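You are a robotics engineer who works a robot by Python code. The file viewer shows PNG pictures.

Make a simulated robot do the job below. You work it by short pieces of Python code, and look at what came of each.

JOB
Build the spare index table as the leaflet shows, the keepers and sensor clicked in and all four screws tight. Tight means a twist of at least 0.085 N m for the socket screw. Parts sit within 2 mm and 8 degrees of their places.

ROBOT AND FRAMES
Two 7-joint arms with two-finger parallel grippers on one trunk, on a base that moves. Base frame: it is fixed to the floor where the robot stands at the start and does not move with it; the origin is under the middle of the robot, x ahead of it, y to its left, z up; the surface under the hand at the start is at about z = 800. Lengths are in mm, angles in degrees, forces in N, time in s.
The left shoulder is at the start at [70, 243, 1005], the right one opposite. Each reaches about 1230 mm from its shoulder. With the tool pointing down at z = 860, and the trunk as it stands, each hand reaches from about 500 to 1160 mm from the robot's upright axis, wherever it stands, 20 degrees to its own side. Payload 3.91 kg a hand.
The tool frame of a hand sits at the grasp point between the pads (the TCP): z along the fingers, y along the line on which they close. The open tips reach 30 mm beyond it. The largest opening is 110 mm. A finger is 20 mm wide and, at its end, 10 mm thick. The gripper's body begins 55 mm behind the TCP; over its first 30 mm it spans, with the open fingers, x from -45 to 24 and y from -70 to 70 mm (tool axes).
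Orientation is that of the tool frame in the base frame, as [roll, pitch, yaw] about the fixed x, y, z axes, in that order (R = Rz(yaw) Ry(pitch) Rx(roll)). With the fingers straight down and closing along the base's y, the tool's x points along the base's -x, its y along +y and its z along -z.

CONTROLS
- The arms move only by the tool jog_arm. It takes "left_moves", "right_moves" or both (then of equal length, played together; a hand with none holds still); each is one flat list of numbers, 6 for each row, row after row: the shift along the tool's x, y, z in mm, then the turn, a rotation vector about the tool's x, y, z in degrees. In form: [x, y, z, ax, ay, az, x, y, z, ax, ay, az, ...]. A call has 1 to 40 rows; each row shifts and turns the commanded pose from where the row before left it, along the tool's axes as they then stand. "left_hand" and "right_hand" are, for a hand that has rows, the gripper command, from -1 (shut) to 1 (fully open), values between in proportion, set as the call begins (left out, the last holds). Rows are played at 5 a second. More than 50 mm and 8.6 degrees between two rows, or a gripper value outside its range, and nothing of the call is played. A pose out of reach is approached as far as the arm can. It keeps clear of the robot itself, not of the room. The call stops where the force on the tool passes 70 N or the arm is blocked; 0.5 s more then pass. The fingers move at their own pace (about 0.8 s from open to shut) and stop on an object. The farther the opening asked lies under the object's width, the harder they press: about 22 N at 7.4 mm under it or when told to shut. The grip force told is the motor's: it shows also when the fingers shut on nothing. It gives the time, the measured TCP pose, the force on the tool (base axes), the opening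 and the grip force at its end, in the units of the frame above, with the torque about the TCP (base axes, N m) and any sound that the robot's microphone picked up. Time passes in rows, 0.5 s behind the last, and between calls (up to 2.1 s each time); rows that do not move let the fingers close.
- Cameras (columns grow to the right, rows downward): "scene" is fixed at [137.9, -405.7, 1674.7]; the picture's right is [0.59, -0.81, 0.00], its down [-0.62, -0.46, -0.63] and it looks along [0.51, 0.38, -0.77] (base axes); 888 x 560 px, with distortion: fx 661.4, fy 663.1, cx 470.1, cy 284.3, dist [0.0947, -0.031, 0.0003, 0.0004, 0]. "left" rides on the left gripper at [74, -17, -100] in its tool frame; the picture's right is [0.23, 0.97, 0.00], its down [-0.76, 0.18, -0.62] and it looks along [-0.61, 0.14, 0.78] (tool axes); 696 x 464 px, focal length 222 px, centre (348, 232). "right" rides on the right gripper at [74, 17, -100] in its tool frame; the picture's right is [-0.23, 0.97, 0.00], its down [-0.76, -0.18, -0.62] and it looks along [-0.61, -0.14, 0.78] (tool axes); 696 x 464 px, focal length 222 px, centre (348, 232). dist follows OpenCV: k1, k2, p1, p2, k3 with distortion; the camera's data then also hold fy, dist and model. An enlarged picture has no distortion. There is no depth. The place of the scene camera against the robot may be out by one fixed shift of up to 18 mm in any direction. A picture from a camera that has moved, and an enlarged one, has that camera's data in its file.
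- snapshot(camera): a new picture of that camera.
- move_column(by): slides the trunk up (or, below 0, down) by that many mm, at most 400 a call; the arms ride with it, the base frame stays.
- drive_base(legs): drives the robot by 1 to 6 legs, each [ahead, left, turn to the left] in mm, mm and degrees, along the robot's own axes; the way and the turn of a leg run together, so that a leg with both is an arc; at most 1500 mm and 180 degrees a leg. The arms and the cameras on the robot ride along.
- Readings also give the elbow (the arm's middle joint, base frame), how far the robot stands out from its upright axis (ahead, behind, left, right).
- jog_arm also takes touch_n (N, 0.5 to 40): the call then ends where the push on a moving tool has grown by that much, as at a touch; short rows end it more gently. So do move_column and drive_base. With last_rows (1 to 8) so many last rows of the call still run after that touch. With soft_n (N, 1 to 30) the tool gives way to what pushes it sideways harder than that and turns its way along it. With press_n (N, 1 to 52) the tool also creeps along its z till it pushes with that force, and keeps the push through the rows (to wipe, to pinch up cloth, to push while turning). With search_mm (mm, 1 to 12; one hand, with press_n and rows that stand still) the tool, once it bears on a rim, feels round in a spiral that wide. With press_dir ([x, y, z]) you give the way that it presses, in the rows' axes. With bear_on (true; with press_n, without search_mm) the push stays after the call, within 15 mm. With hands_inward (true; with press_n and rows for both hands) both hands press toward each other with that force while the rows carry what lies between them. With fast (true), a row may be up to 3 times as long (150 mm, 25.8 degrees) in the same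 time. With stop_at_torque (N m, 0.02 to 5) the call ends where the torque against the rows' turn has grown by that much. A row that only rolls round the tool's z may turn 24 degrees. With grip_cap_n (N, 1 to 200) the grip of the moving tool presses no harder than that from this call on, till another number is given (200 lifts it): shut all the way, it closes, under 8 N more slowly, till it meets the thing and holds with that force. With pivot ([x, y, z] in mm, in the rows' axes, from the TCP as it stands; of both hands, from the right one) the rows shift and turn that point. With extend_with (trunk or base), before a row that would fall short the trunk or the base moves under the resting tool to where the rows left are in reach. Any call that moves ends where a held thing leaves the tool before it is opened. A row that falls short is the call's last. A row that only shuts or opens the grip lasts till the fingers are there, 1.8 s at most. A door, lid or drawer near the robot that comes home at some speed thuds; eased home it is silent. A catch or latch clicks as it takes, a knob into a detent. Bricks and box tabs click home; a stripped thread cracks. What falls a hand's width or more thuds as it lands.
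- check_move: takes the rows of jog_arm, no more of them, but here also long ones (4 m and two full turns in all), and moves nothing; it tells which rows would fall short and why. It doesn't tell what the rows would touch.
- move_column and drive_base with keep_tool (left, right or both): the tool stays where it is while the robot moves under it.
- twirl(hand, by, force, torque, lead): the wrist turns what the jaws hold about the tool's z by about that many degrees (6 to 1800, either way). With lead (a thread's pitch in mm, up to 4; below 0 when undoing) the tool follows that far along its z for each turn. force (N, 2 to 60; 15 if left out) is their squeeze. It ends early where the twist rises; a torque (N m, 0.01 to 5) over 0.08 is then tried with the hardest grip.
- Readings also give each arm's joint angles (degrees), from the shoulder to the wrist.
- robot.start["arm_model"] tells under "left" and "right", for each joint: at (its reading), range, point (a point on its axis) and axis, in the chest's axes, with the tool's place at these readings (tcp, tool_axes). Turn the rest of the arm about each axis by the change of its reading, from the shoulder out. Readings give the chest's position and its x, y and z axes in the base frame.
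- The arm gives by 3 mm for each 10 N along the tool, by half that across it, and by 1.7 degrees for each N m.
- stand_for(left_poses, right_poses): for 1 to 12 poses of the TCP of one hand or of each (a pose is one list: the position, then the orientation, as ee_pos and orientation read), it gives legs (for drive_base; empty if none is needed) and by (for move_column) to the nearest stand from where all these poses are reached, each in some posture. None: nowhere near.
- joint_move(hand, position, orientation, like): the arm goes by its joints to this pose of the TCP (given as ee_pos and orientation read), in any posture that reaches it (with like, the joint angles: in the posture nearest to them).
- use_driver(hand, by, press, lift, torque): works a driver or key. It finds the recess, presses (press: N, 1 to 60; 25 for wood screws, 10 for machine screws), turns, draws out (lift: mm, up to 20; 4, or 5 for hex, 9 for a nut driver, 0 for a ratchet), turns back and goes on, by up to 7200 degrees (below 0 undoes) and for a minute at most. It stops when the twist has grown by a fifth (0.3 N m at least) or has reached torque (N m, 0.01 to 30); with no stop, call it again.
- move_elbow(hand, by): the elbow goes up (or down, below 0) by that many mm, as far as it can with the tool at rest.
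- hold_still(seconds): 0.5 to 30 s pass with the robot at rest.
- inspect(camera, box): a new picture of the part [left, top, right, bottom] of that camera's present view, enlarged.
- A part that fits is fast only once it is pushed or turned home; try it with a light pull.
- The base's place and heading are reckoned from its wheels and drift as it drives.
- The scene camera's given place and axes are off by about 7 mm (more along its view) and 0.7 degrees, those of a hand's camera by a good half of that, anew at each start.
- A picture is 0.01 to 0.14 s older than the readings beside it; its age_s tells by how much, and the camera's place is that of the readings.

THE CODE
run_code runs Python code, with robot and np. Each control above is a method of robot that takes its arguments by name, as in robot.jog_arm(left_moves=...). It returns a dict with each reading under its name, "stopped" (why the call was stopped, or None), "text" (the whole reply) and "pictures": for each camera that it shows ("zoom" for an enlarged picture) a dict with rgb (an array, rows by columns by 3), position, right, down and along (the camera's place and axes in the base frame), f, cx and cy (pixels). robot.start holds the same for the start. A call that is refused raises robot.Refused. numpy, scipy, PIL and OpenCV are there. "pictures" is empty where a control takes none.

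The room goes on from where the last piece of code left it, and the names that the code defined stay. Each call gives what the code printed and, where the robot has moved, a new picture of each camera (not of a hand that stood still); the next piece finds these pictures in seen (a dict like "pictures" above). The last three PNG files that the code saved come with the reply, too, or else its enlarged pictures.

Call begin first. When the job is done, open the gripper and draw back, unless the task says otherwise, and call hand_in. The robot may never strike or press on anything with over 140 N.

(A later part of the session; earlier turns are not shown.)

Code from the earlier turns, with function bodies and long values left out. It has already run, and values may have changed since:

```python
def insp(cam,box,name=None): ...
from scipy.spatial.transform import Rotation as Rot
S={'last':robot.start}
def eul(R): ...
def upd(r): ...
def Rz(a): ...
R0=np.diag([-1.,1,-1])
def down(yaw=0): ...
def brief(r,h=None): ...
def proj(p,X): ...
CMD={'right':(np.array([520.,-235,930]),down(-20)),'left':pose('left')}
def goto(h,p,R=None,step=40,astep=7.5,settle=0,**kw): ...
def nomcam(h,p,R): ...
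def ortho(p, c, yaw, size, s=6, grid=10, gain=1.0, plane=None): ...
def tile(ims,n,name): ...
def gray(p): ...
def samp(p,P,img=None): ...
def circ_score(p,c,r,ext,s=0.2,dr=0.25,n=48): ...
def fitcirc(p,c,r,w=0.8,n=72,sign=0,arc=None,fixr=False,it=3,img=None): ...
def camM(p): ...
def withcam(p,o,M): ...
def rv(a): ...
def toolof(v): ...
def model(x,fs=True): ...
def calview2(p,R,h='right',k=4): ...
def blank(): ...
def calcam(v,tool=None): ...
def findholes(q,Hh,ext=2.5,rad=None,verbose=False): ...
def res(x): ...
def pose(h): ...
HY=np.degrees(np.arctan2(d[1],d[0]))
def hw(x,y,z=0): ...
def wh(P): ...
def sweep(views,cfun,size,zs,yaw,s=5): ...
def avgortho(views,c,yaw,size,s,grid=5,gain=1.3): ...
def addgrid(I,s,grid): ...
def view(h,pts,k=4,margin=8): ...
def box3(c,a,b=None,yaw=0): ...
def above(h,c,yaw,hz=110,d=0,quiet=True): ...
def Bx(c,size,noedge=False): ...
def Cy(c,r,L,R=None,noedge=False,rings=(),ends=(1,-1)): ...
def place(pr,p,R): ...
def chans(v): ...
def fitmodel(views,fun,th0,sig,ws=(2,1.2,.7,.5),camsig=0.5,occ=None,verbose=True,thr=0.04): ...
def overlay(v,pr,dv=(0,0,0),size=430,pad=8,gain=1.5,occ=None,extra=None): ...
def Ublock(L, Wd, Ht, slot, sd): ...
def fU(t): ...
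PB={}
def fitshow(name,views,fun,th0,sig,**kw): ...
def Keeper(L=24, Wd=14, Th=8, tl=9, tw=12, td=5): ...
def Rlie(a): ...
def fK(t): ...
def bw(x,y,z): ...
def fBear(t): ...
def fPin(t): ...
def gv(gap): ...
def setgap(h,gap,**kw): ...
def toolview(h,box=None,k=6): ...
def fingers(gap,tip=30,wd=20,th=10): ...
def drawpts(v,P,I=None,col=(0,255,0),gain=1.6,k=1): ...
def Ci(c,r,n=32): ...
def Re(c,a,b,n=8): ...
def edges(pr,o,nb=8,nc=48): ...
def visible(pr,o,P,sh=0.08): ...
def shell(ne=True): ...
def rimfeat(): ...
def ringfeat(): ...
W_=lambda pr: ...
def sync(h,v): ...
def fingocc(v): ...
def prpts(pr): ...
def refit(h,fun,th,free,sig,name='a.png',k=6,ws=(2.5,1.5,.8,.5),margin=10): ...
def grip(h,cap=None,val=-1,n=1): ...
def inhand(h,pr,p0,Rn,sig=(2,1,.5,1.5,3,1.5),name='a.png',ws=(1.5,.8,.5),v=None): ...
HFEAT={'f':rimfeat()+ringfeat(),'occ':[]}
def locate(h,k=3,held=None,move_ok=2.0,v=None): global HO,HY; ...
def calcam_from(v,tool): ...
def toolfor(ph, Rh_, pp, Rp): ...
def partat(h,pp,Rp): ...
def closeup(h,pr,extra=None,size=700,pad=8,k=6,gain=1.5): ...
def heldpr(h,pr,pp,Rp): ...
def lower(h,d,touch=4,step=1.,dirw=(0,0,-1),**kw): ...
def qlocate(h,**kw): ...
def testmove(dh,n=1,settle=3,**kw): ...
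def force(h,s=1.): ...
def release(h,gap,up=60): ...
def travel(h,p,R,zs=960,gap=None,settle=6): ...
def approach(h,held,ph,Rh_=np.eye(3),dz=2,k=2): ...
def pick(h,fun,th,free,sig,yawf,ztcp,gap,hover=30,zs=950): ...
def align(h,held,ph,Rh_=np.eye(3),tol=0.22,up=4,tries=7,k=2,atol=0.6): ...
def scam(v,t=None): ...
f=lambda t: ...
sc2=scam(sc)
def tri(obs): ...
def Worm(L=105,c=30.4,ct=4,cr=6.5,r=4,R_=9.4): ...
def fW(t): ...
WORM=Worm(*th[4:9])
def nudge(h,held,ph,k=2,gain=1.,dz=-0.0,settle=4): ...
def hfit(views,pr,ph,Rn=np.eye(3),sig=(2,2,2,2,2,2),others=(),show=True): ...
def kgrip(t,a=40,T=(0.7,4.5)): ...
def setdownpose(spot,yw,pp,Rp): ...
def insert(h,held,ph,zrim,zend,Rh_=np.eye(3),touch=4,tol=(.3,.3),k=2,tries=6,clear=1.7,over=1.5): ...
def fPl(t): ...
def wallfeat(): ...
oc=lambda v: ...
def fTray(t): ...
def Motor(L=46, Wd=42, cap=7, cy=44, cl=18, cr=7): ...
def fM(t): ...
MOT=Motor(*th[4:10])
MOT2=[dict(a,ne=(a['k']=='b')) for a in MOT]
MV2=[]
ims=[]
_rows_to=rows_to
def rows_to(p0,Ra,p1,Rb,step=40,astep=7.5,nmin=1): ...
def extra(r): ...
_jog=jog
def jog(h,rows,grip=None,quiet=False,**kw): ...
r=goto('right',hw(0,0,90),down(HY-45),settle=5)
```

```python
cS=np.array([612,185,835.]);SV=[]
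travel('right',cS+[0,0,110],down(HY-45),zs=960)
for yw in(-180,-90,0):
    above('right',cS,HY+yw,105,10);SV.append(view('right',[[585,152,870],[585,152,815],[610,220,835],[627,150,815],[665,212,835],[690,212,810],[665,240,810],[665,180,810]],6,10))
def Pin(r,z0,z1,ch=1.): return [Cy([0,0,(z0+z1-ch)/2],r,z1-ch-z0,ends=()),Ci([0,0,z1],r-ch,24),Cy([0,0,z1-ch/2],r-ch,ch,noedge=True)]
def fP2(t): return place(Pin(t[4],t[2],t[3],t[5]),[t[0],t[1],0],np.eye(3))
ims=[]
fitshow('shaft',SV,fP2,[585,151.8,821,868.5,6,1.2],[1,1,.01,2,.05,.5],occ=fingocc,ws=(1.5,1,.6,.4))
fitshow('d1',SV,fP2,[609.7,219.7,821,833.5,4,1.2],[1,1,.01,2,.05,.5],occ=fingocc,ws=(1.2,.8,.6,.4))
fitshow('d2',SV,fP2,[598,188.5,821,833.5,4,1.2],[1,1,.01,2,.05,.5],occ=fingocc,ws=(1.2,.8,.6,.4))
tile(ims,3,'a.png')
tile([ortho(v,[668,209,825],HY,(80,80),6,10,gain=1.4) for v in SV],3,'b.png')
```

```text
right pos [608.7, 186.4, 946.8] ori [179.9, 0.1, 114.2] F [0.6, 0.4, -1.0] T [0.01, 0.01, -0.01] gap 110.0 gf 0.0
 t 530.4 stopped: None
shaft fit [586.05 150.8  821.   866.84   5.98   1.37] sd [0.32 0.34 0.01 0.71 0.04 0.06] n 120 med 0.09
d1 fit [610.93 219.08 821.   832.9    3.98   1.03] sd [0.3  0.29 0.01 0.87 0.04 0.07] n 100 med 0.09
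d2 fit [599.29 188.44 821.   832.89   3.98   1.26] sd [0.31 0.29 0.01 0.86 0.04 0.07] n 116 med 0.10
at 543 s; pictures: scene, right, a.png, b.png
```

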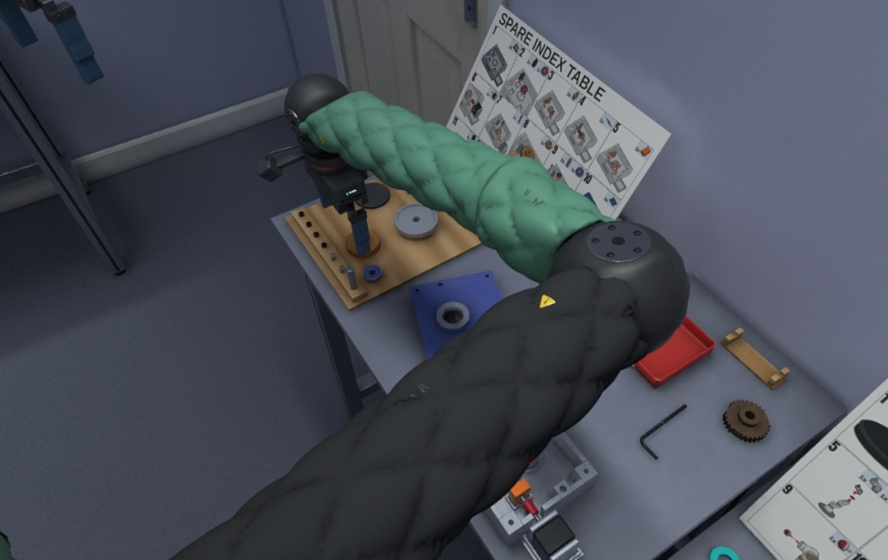

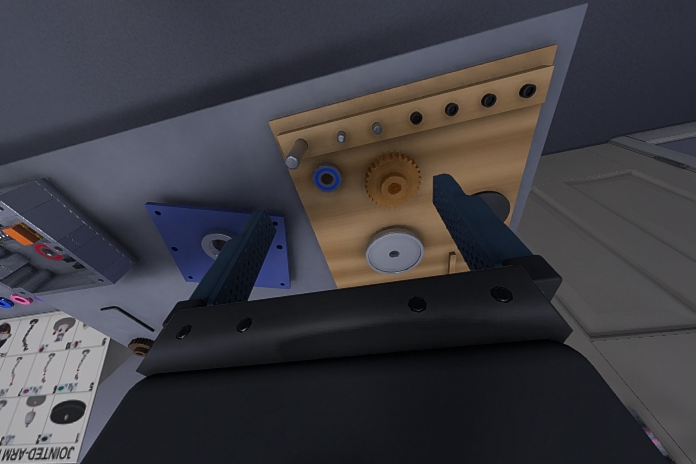

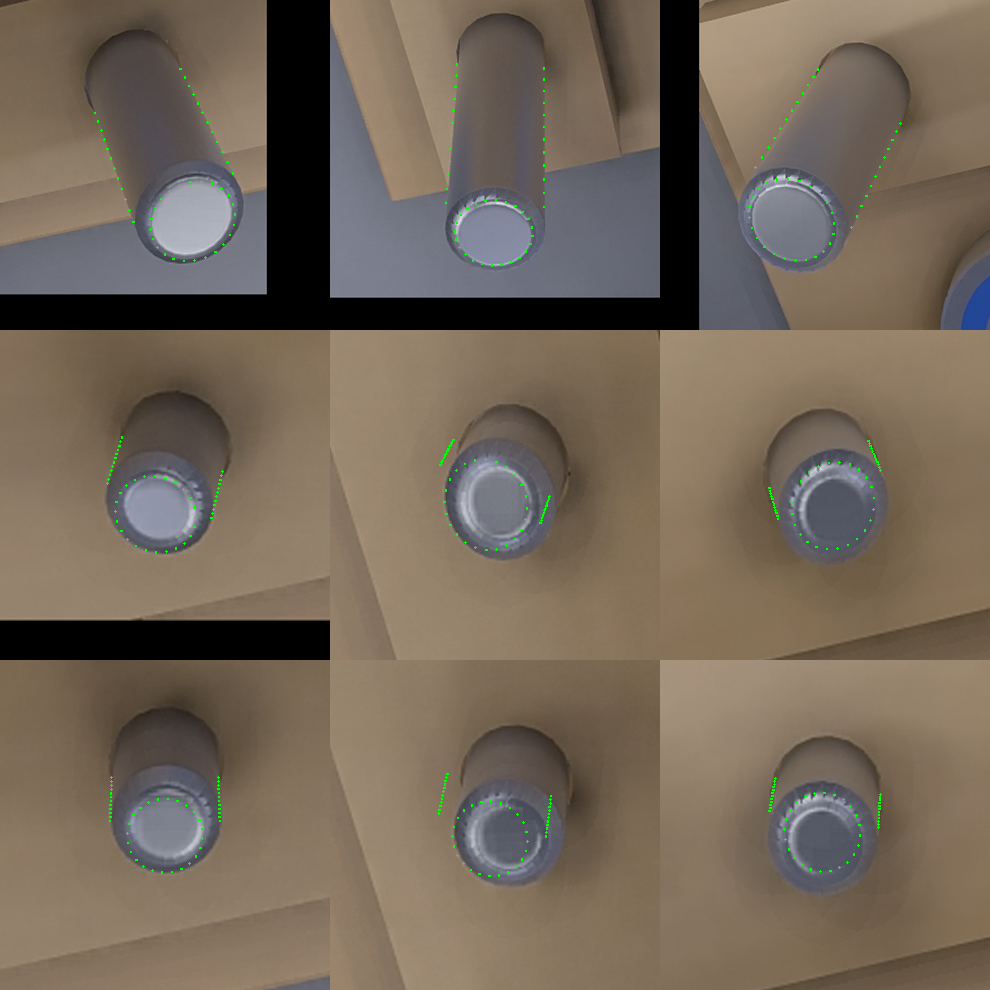

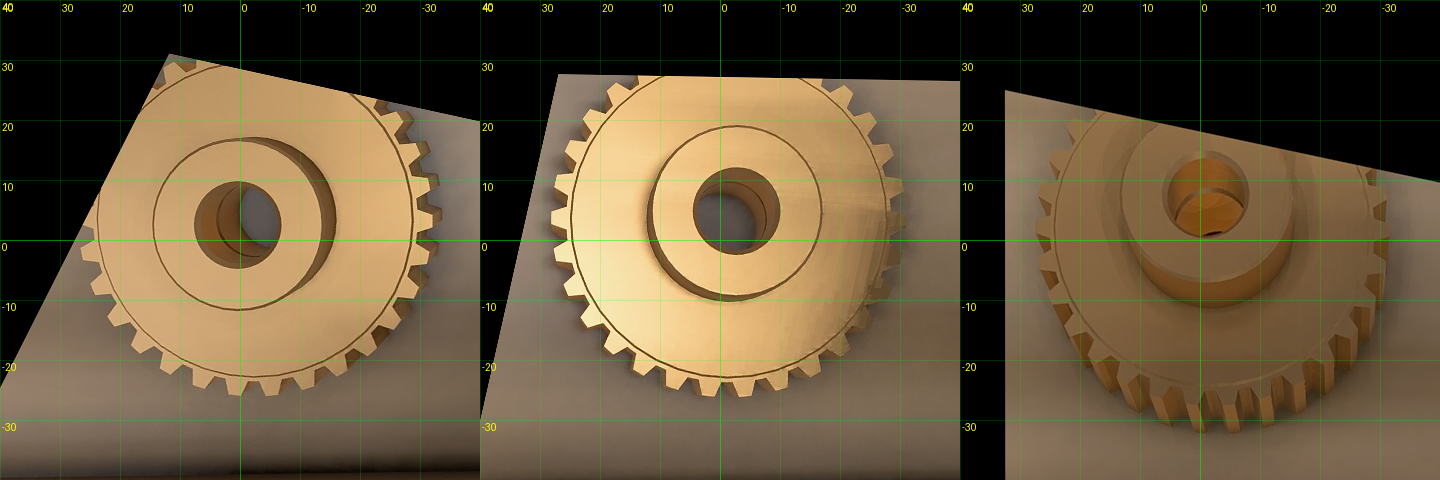

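```python
def BearTop(zt,R_,rings,ro,h): return [Ci([0,0,zt],r_,48) for r_ in rings]+[Cy([0,0,zt-h/2],ro,h-.6,ends=())]
def fBl(t): return place(BearTop(t[2],0,(9.3,t[3]),t[4],10),[t[0],t[1],0],np.eye(3))
ims=[];t=fitshow('blue2',SV,fBl,[627.5,149.5,818.3,12.9,16],[2,2,1.5,.3,.5],occ=fingocc,ws=(2,1.2,.7,.4));print(S['dv'])
SV2=[dict(v,position=v['position']+dv) for v,dv in zip(SV,S['dv'])]
def Pin(r,z0,z1,ch=1.,rf=None): return [Cy([0,0,(z0+z1-ch)/2],r,z1-ch-z0,ends=(1,)),Ci([0,0,z1],rf or r-ch,32)]
def fP2(t): return place(Pin(t[4],t[2],t[3],t[5],t[6]),[t[0],t[1],0],np.eye(3))
fitshow('shaft',SV2,fP2,[585.7,150.8,821,868,6,1.2,4.3],[1,1,.01,2,.05,.3,.3],occ=fingocc,ws=(1.2,.8,.5,.3),camsig=.05)
fitshow('d1',SV2,fP2,[610.5,219,821,833.5,4,1.2,2.4],[1,1,.01,2,.05,.3,.3],occ=fingocc,ws=(1.2,.8,.5,.3),camsig=.05)
fitshow('d2',SV2,fP2,[598.7,188.3,821,833.5,4,1.2,2.4],[1,1,.01,2,.05,.3,.3],occ=fingocc,ws=(1.2,.8,.5,.3),camsig=.05)
def Gear(zh,zd,rh,rb,rr): return [Cy([0,0,(zh+zd)/2],rh,zh-zd,rings=(rb,)),Ci([0,0,zd],rr,64),Cy([0,0,zd/2],rr-.5,zd,noedge=True)]
def fG(t): return place(Gear(*t[3:8]),t[:3],np.eye(3))
fitshow('gear',SV2,fG,[670.5,205.8,808.5,24,14.5,14,7,26.5],[2,2,.01,3,3,.5,.5,.5],occ=fingocc,ws=(2.5,1.5,.8,.5),camsig=.05)
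tile(ims,6,'a.png')
```

```text
blue2 fit [628.91 149.04 818.43  12.93  15.95] sd [0.29 0.31 0.54 0.04 0.07] n 320 med 0.00
[[ 0.26 -0.18  0.07]
 [-0.23  0.18 -0.08]
 [-0.12  0.02 -0.01]]
shaft fit [586.25 150.39 821.   866.34   5.96   1.22   4.37] sd [0.05 0.05 0.01 0.14 0.02 0.13 0.04] n 287 med 0.04
d1 fit [611.42 218.8  821.   832.8    3.97   1.59   2.87] sd [0.05 0.04 0.01 0.2  0.02 0.18 0.05] n 269 med 0.04
d2 fit [599.18 188.53 821.   833.57   3.97   1.05   2.65] sd [0.06 0.06 0.01 0.24 0.03 0.23 0.05] n 237 med 0.13
gear fit [670.75 206.16 808.5   23.7   13.1   13.49   7.05  26.54] sd [0.04 0.04 0.01 0.13 0.18 0.03 0.03 0.04] n 517 med 0.03
at 543 s; pictures: a.png
```

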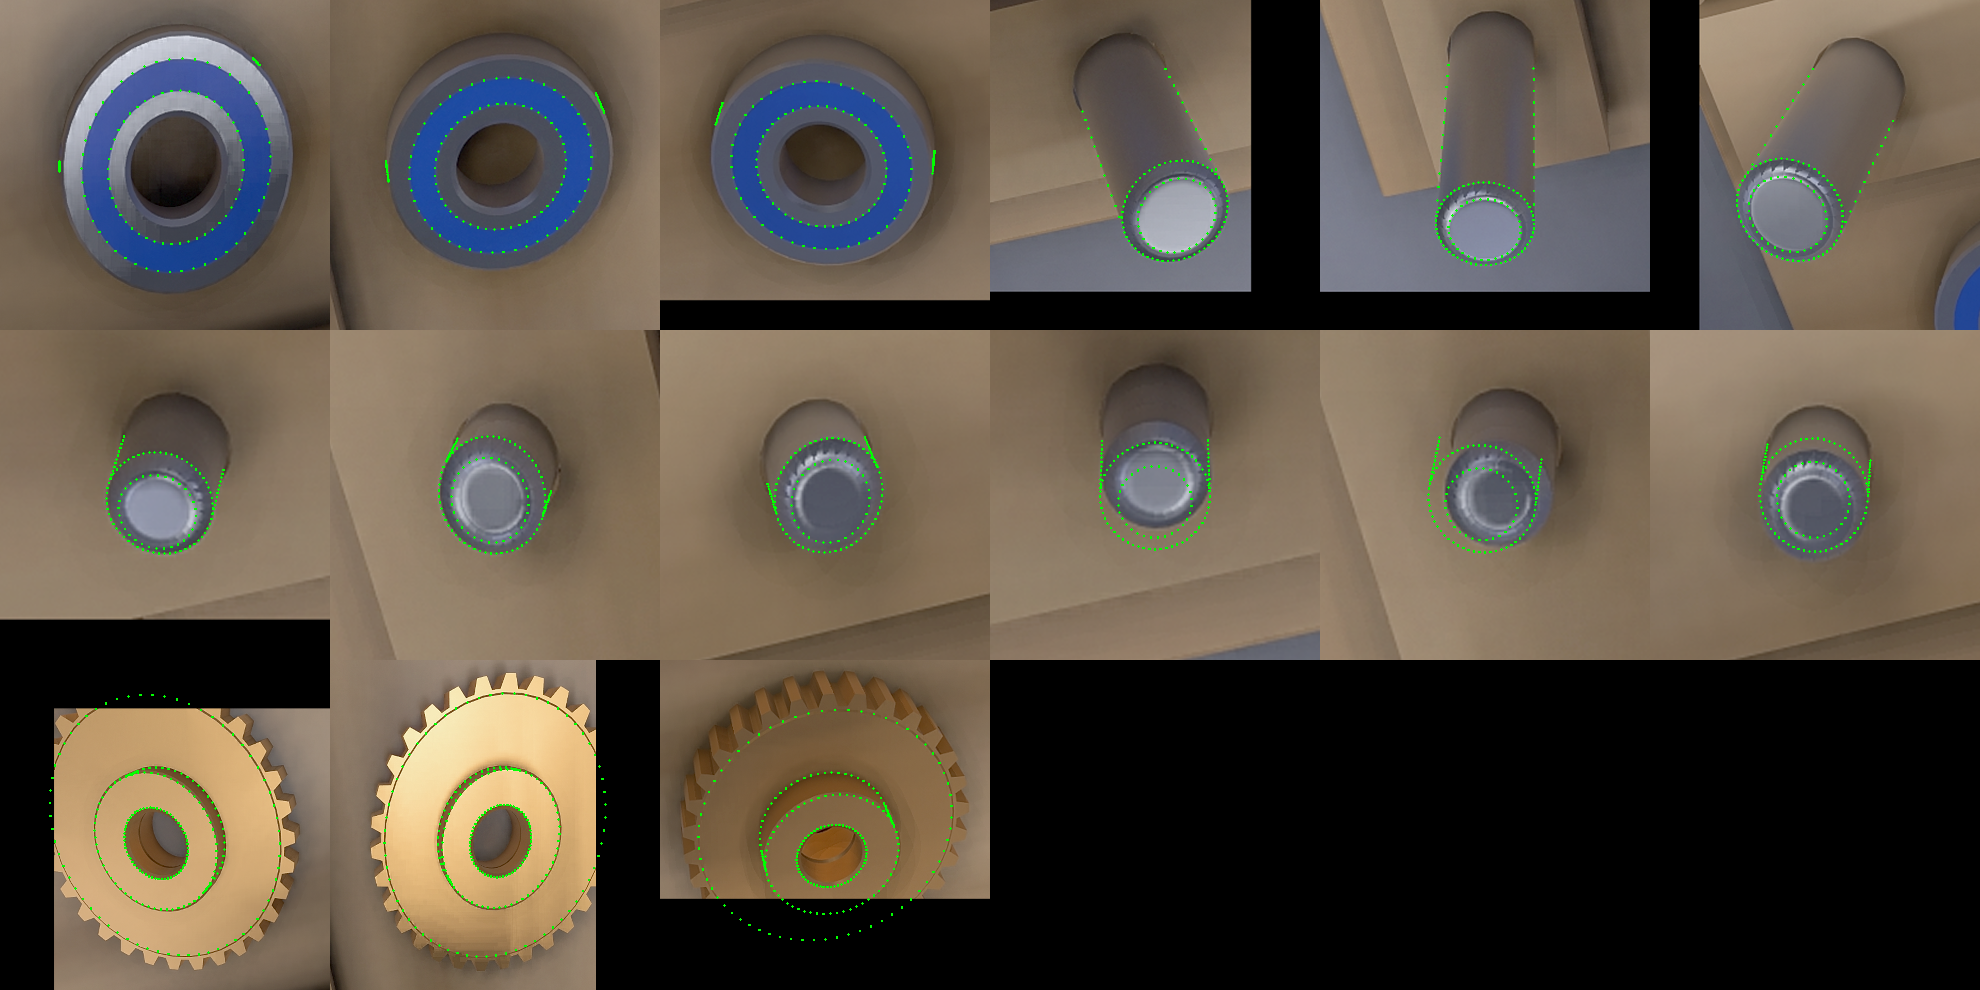

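```python
def fS(t): return place(Pin(6,12.5,58,1.3,4.37),t[:3],np.eye(3))
th,ok=pick('right',fS,[586.25,150.4,808.4],[0,1],[2,2],lambda t:HY,874.5,24,hover=35,zs=940)
assert ok and np.abs(S['pin'][:2]).max()<1.5
r=grip('right');force('right',.5);r=lower('right',18,5,step=1.5,dirw=(0,0,1))
```

```text
right pos [583.6, 151.0, 910.0] ori [179.7, 0.1, 159.4] F [-0.2, 0.0, 0.8] T [0.0, -0.04, -0.04] gap 24.7 gf 0.1
 t 545.2 stopped: None
fit [585.29 151.07] sd [0.07 0.06] n 91 med 0.07
right pos [584.5, 152.9, 875.1] ori [179.8, 0.0, 158.8] F [-0.4, -0.4, -0.3] T [0.01, 0.03, -0.02] gap 24.7 gf 0.0
 t 547.4 stopped: None
fit [584.65 151.08] sd [0.08 0.07] n 92 med 0.08
in tool [ 0.24 -0.44 66.14]
right pos [584.7, 153.0, 874.7] ori [179.9, 0.0, 158.8] F [-0.8, -0.2, 0.4] T [-0.04, -0.01, 0.0] gap 10.6 gf 22.2
 t 548.0 stopped: None
  F [-0.2, -0.6, 0.0] T [-0.07, -0.03, 0.02]
right pos [584.8, 152.4, 892.0] ori [-179.8, -0.1, 158.9] F [-0.1, 0.3, -1.0] T [-0.01, -0.01, 0.01] gap 10.6 gf 21.4
 t 551.2 stopped: None
at 551 s; pictures: scene, right, a.png
```

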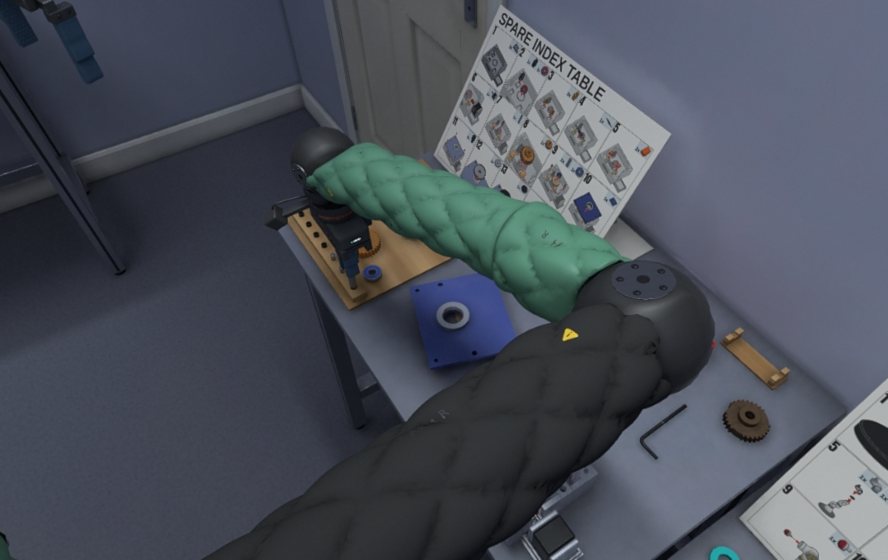

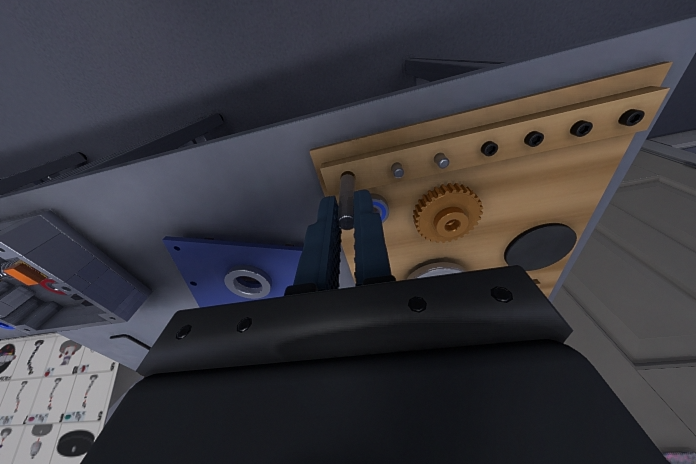

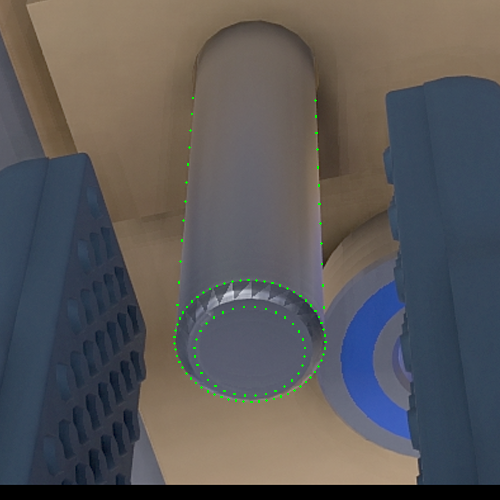

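```python
SHAFT=[Cy([0,0,29],6,55.4),Ci([0,0,58],4.37,32)]
travel('right',hw(16,0,85),down(HY),zs=960)
pp,Rp=inhand('right',SHAFT,[S['pin'][0],.4,S['pin'][2]],R0,sig=(1.5,1,.2,1,1.5,.01));held=(SHAFT,pp,Rp)
locate('right',held=held);print(partat('right',pp,Rp))
def sceneview(pts,k=6):
    uv=proj(sc2,np.array(pts));c=(uv.min(0)+uv.max(0))/2;w,h_=888/k,560/k
    l=np.clip(c[0]-w/2,0,888-w);t=np.clip(c[1]-h_/2,0,560-h_)
    return scam(insp('scene',[l,t,l+w,t+h_]))
hp=heldpr('right',*held);sv=sceneview(prpts(hp))
tile([S['ih'],overlay(sv,hp,size=500,pad=20)],2,'a.png')
```

```text
right pos [501.9, -233.6, 934.3] ori [-179.5, 0.2, 158.9] F [0.5, 0.7, -0.4] T [0.02, -0.03, -0.01] gap 10.6 gf 21.8
 t 556.9 stopped: None
fit [ 0.31  0.25 66.15 -0.5   0.15  0.  ] sd [0.13 0.09 0.2  0.17 0.16 0.01] n 76 med 0.08
housing seen at offset [-0.36 -0.28 -0.32] yaw 0.02 sd [0.03 0.03 0.06 0.02]
(array([15.35, -1.23, 22.03]), array([ 0.  , -0.02, -0.11]))
at 557 s; pictures: scene, right, a.png
```

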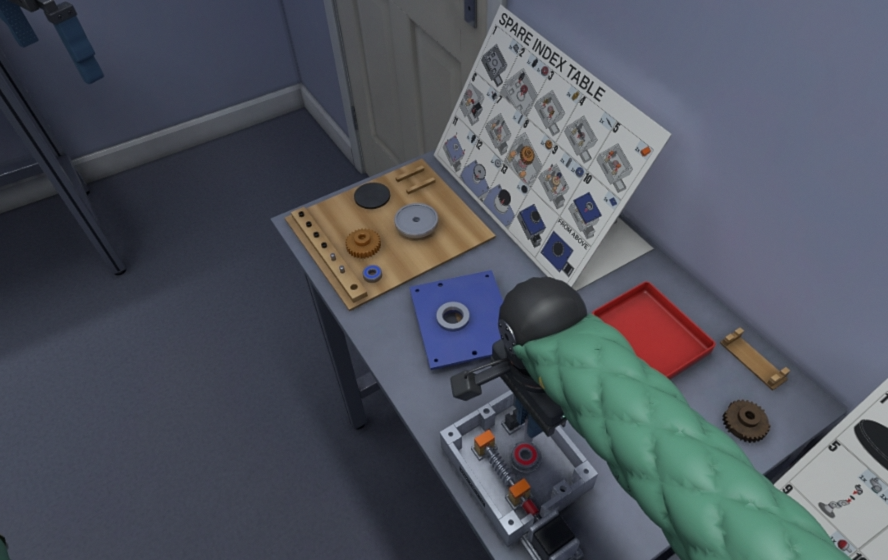

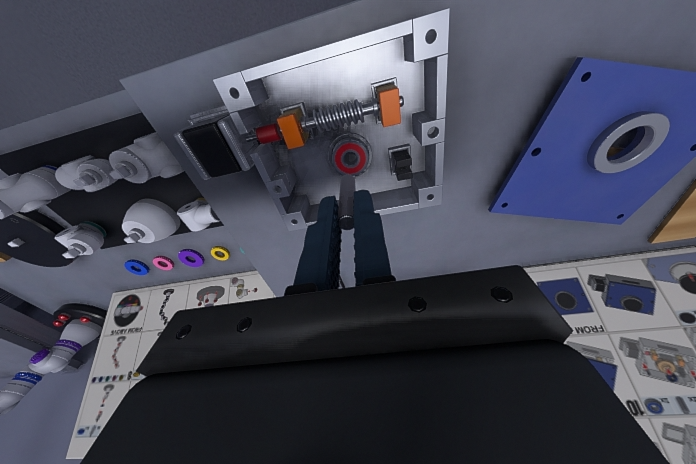

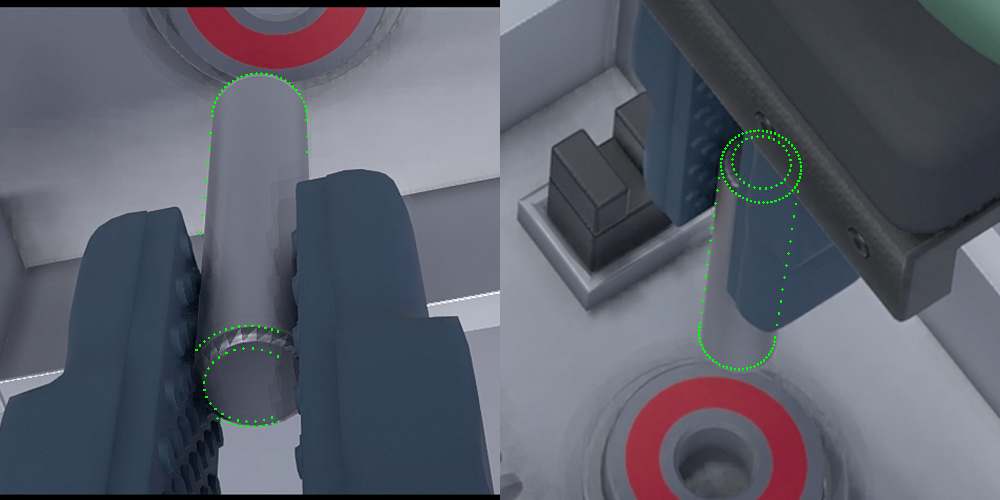

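```python
ok=insert('right',held,(16.05,0.3),-25.7,-35.2,tol=(.3,.3),k=3,touch=5);print(ok)
closeup('right',heldpr('right',*held),pad=12).save('a.png')
```

```text
at (array([ 16.71,   1.12, -22.3 ]), array([ 0.06, -0.02, -0.11]))
  align 0 [0.66 0.82 1.7 ] [ 0.06 -0.02 -0.11]
  align 1 [-0.29 -0.04  0.27] [ 0.05 -0.02 -0.12]
right pos [503.2, -231.8, 879.3] ori [-179.5, 0.1, 158.9] F [-1.5, -0.1, 1.4] T [-0.01, 0.06, 0.01] gap 10.6 gf 22.4
 t 564.2 stopped: None
  end (array([ 15.77,   0.42, -35.41]), array([ 0.03,  0.09, -0.1 ]))
True
at 564 s; pictures: scene, right, a.png
```

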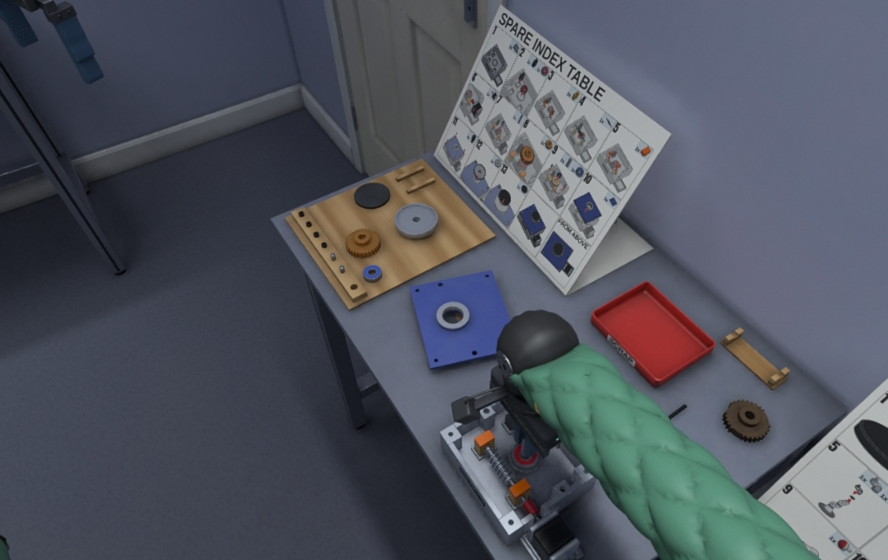

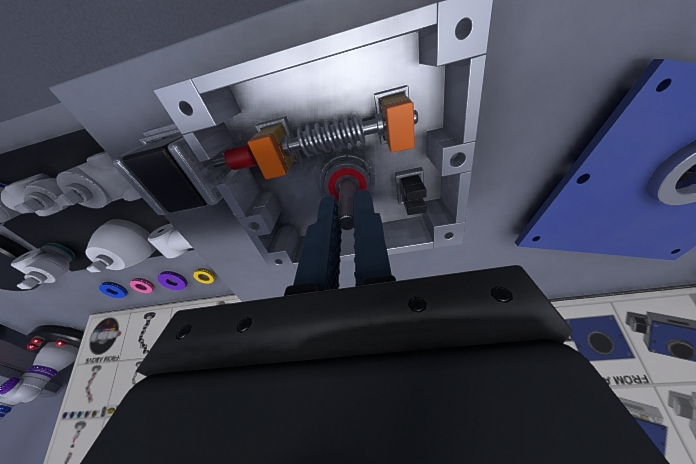

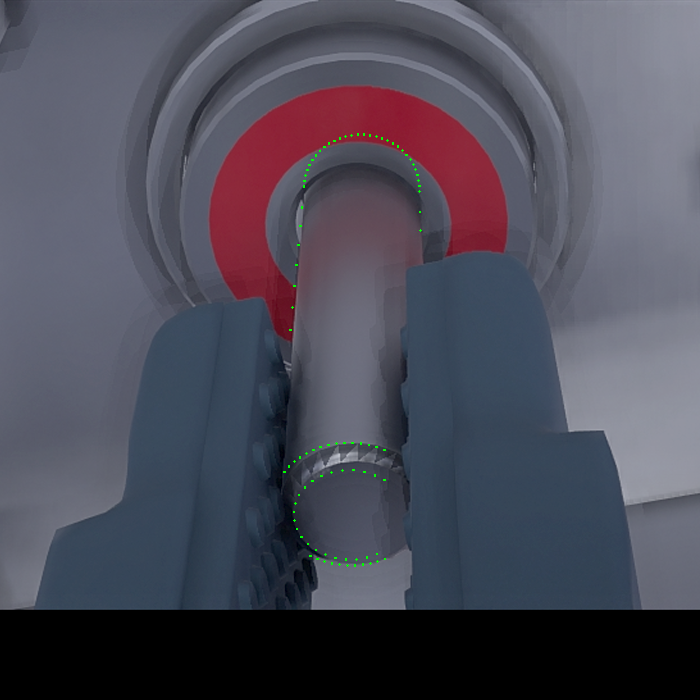

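```python
r=lower('right',1.5,3,step=.5);release('right',24,up=50)
def hviews(cs,k=4,pts=None):
    out=[]
    for yw,c in cs:
        r=goto('right',hw(*c),down(HY+yw),grip=1,settle=5,quiet=True)
        v=view('right',pts or [hw(i*72,j*82) for i in(-1,1) for j in(1,-1)],k,3);out.append(qlocate('right',v=v))
    return out
HV=hviews([(0,(0,0,85)),(-90,(16,-15,85))])
SHT=[Cy([0,0,-24],6,45.4,ends=(1,)),Ci([0,0,0],4.37,32)]
ims=[];tsh=hfit(HV,SHT,(16,0.3,22.7),sig=(2,2,2,2,2,.01));tile(ims,2,'b.png')
th=PB['gear'].copy();th[3:6]=[23.7,13.6,13.5]
th,ok=pick('right',fG,th,[0,1],[2,2],lambda t:HY,854.3,40,hover=35,zs=960)
assert ok and np.abs(S['pin'][:2]).max()<1.5
GEAR=Gear(*th[3:8])
r=grip('right');travel('right',hw(16,0,100),down(HY),zs=960)
pp,Rp=inhand('right',GEAR,[S['pin'][0],.4,S['pin'][2]],R0,sig=(1.5,1,.2,1,1.5,.01));held=(GEAR,pp,Rp)
locate('right',held=held);print(partat('right',pp,Rp));tile([S['ih'],S['hv']],2,'a.png')
```

```text
right pos [503.3, -231.8, 879.3] ori [-179.6, 0.1, 158.9] F [-0.2, 1.1, 0.8] T [0.01, -0.01, -0.02] gap 10.6 gf 21.9
 t 565.1 stopped: stopped in row 2 (right hand): the force on the tool changed by as much as was asked; the commanded pose now lies on the row's line, as far along as the tool got
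  >> stopped in row 2 (right hand): the force on the tool changed by as much as was asked; the commanded pose now lies on the row's line, as far along as the tool got
right pos [503.2, -231.8, 879.0] ori [-179.5, 0.1, 158.9] F [0.0, 0.4, 0.2] T [0.02, -0.01, 0.0] gap 23.8 gf 0.0
 t 566.1 stopped: None
fit [15.81  0.46 22.29  0.05  0.03 -0.  ] sd [0.07 0.07 0.15 0.26 0.23 0.01] n 188 med 0.07
right pos [670.9, 207.0, 888.8] ori [-179.8, 0.2, 159.1] F [0.5, -0.1, -0.7] T [0.01, -0.05, -0.02] gap 39.6 gf 0.0
 t 579.2 stopped: None
fit [669.3  206.39] sd [0.06 0.06] n 192 med 0.09
right pos [668.8, 207.8, 855.6] ori [-179.9, -0.3, 159.0] F [0.4, 0.5, -0.5] T [0.0, 0.0, -0.03] gap 39.6 gf 0.1
 t 581.2 stopped: None
fit [670.12 205.94] sd [0.05 0.05] n 174 med 0.05
in tool [-0.84 -0.19 46.14]
right pos [669.1, 207.5, 856.1] ori [180.0, -0.1, 158.9] F [-0.5, 0.5, -0.4] T [0.05, -0.08, 0.03] gap 27.7 gf 22.3
 t 582.0 stopped: None
right pos [502.9, -231.7, 947.2] ori [180.0, -0.1, 158.9] F [-0.5, -0.3, -3.8] T [-0.01, -0.01, -0.03] gap 27.7 gf 21.9
 t 588.5 stopped: None
fit [-0.69  0.04 46.11  0.37 -0.68 -0.  ] sd [0.21 0.21 0.17 0.54 0.4  0.01] n 155 med 0.05
housing seen at offset [ 0.32 -0.05  0.37] yaw -0.01 sd [0.03 0.03 0.07 0.02]
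(array([15.88,  0.83, 53.27]), array([-0.3 , -0.58, -0.04]))
at 589 s; pictures: scene, right, b.png, a.png
```

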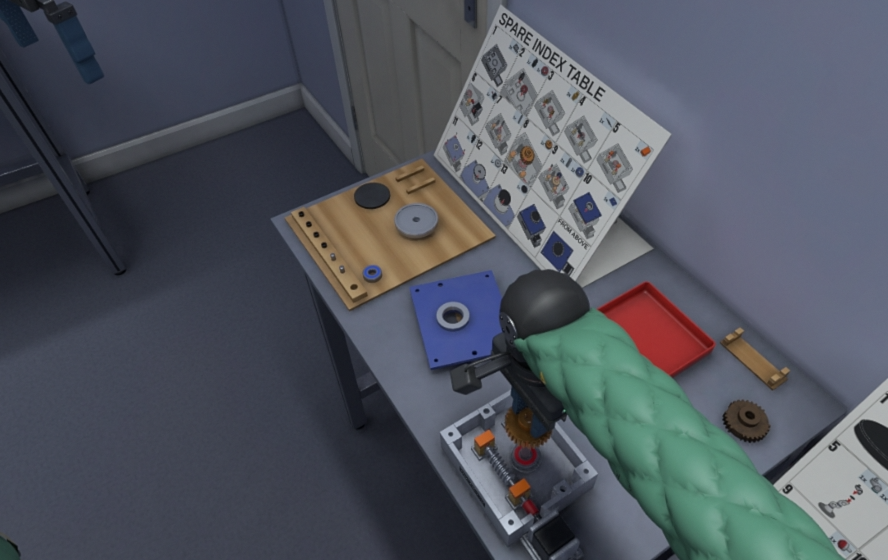

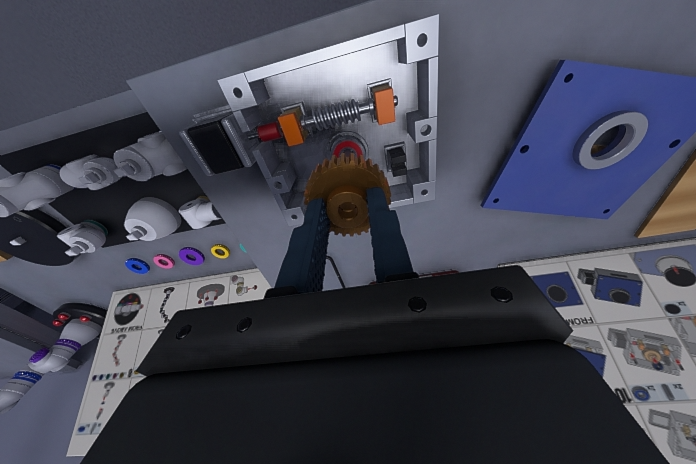

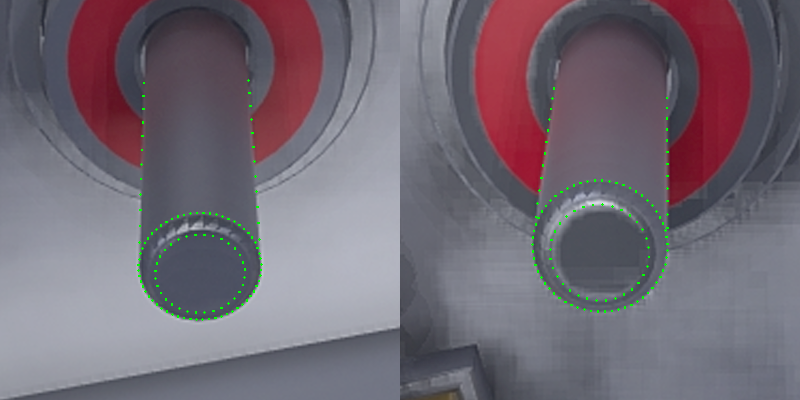

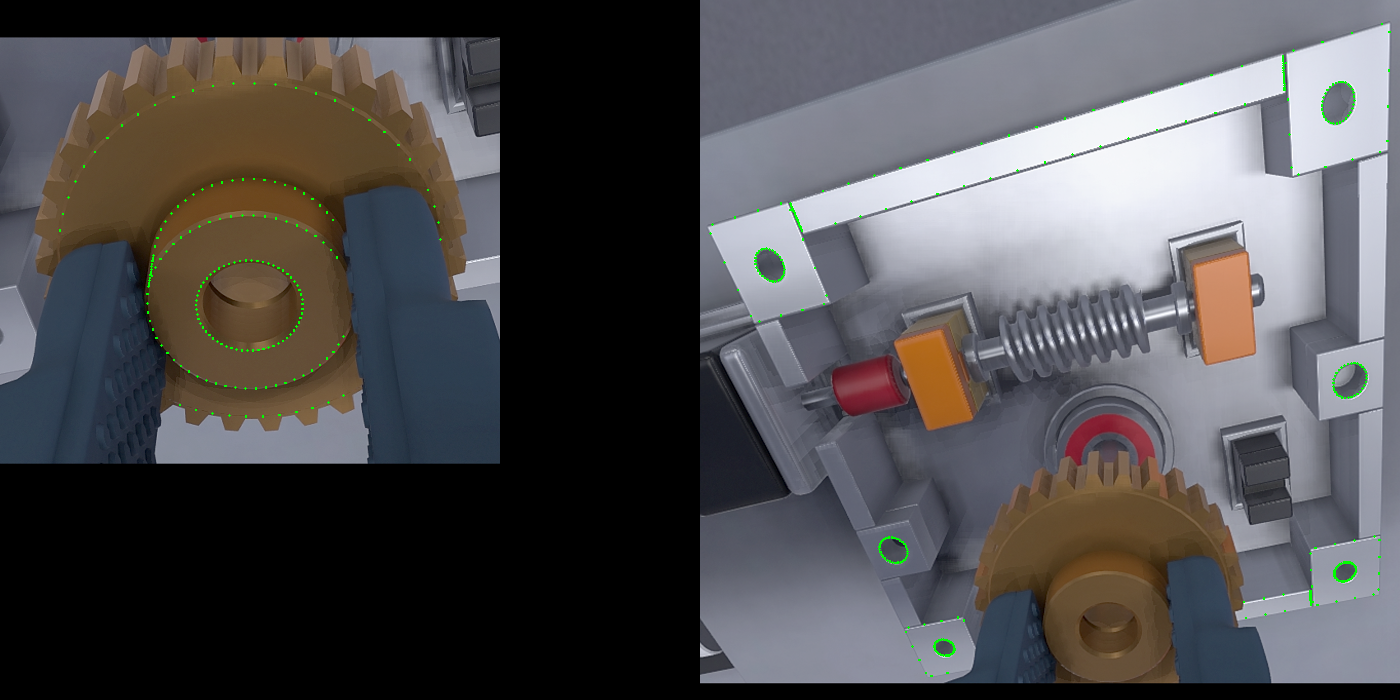

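```python
pp,Rp=inhand('right',GEAR,[S['pin'][0],.4,S['pin'][2]],R0,sig=(1.5,1,.2,.1,.1,.01),v=S['tv']);Rp=R0.copy();held=(GEAR,pp,Rp)
ok=insert('right',held,(15.85,0.45),22.3,3,tol=(.3,.3),k=3,touch=5,over=0);print(ok)
if ok:
    p,R=CMD['right'];e=partat('right',pp,Rp)[0]
    r=lower('right',e[2]+27.2,5,step=1.2,dirw=np.array([0,0,-1.])+Rz(HY)@np.r_[(np.array([15.9,.4])-e[:2])/28,0]);qlocate('right',held=held,k=3);print(partat('right',pp,Rp))
closeup('right',heldpr('right',*held),pad=12).save('a.png')
```

```text
fit [-0.43  0.18 46.06  0.01 -0.02 -0.  ] sd [0.12 0.07 0.17 0.1  0.1  0.01] n 155 med 0.07
  at (array([15.76,  0.23, 25.46]), array([ 0.06,  0.13, -0.04]))
  align 0 [-0.09 -0.22  1.46] [ 0.06  0.13 -0.04]
  align 1 [ 0.32 -0.47 -0.06] [ 0.05  0.11 -0.05]
  nudge [ 0.18  0.61 -0.45] [-0.7, 0.1, -4.3]
  nudge [-0.42 -0.42 -0.05] [0.3, -0.2, -2.7]
  nudge [-0.09  0.33  0.33] [0.6, -0.4, -3.5]
  nudge [-0.06  0.3   0.32] [0.7, -0.5, -3.3]
  nudge [ 0.3  -0.05 -0.01] [0.6, 0.0, -3.6]
  nudge [ 0.3  -0.03  0.  ] [-0.2, 0.5, -2.9]
right pos [501.0, -233.8, 895.6] ori [180.0, -0.1, 158.9] F [0.1, -0.4, -3.4] T [0.04, 0.02, -0.02] gap 27.7 gf 21.9
 t 605.2 stopped: None
  end (array([15.52,  0.17,  2.04]), array([ 0.05,  0.09, -0.06]))
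True
right pos [503.1, -232.6, 868.8] ori [180.0, -0.1, 158.9] F [0.7, 0.5, -2.3] T [0.03, -0.04, -0.01] gap 27.7 gf 22.0
 t 611.0 stopped: stopped in row 25 (right hand): the force on the tool changed by as much as was asked; the commanded pose now lies on the row's line, as far along as the tool got
  >> stopped in row 25 (right hand): the force on the tool changed by as much as was asked; the commanded pose now lies on the row's line, as far along as the tool got
(array([ 16.54,  -0.02, -25.56]), array([ 0.09,  0.16, -0.04]))
at 611 s; pictures: scene, right, a.png
```

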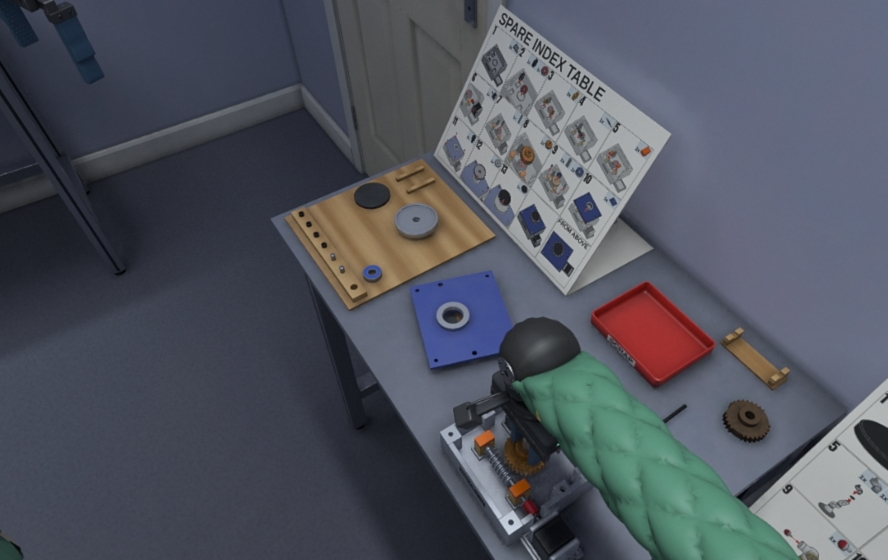

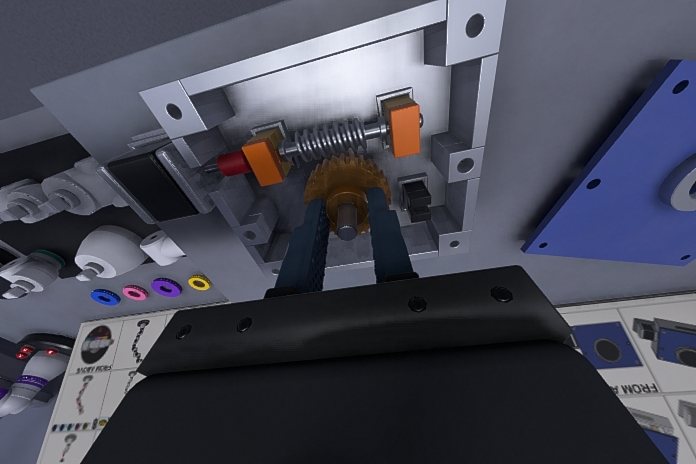

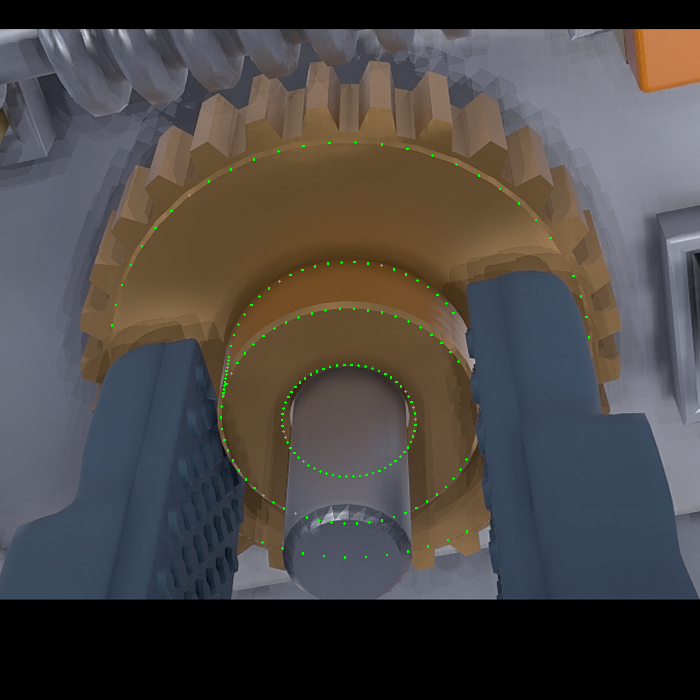

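```python
release('right',38,up=60)
HFEAT['occ']+=[Cy([16,0,-18.5],29.5,14,noedge=True),Cy([16,0,-6],6,57,noedge=True),Bx([-24,-109,-19],[42,48,42],True)]
HV=hviews([(0,(0,0,85)),(-90,(16,-15,85))])
SHT=[Cy([0,0,-12],6,21.4,ends=(1,)),Ci([0,0,0],4.37,32)]
ims=[];tsh=hfit(HV,SHT,(16.3,0.2,22.5),sig=(2,2,2,2,2,.01));tg=hfit(HV,GEAR,(16.3,0.2,-25.6),sig=(2,2,2,2,2,.01),others=[Cy([16,0,-6],6,57)]);tile(ims,4,'b.png')
BLUE=BearTop(10,0,(9.3,12.93),16,10)
def fB2(t): return place(BLUE,t[:3],np.eye(3))
th,ok=pick('right',fB2,[628.9,149,808.45],[0,1],[2,2],lambda t:HY,841.3,44,hover=35,zs=960)
assert ok and np.abs(S['pin'][:2]).max()<1.5
r=grip('right');travel('right',hw(16,0,85),down(HY),zs=950)
pp,Rp=inhand('right',BLUE,[S['pin'][0],.4,S['pin'][2]],R0,sig=(1.5,1,.3,.3,.5,.01));Rp=R0.copy();held=(BLUE,pp,Rp)
locate('right',held=held);print(partat('right',pp,Rp));tile([S['ih'],S['hv']],2,'a.png')
```

```text
right pos [502.4, -232.7, 868.5] ori [-179.8, 0.4, 158.9] F [0.7, -0.2, -0.6] T [0.02, 0.02, 0.0] gap 37.4 gf 0.1
 t 611.5 stopped: None
fit [16.1   0.03 22.24 -0.    0.41  0.  ] sd [0.07 0.08 0.16 0.49 0.45 0.01] n 185 med 0.07
fit [ 16.56  -0.03 -25.29  -0.37  -1.01   0.  ] sd [0.11 0.1  0.16 0.26 0.26 0.01] n 341 med 0.10
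right pos [627.0, 150.7, 876.0] ori [-179.9, -0.2, 159.1] F [-0.1, -0.4, 0.8] T [-0.01, 0.03, 0.01] gap 44.0 gf 0.0
 t 623.8 stopped: None
fit [628.35 148.99] sd [0.04 0.04] n 112 med 0.01
right pos [627.7, 149.0, 840.7] ori [-179.9, -0.2, 159.1] F [0.3, -0.3, 0.3] T [0.01, -0.02, 0.06] gap 44.0 gf 0.1
 t 625.8 stopped: None
fit [627.7  149.47] sd [0.05 0.04] n 112 med 0.01
in tool [ 0.8   0.95 32.59]
right pos [627.8, 149.4, 841.1] ori [-180.0, -0.1, 159.1] F [-0.2, -0.7, 2.4] T [-0.01, 0.01, 0.01] gap 30.4 gf 21.7
 t 627.0 stopped: None
right pos [503.8, -233.6, 932.8] ori [179.7, 0.1, 159.0] F [0.1, 0.9, 0.0] T [-0.05, 0.0, -0.02] gap 30.4 gf 21.7
 t 632.5 stopped: None
fit [ 0.88  0.32 32.79 -0.07  0.1   0.  ] sd [0.18 0.08 0.24 0.27 0.36 0.01] n 104 med 0.02
housing seen at offset [-0.12  0.21  0.4 ] yaw 0.01 sd [0.03 0.03 0.07 0.02]
(array([15.76,  0.39, 51.69]), array([ 0.35, -0.09, -0.01]))
at 633 s; pictures: scene, right, b.png, a.png
```

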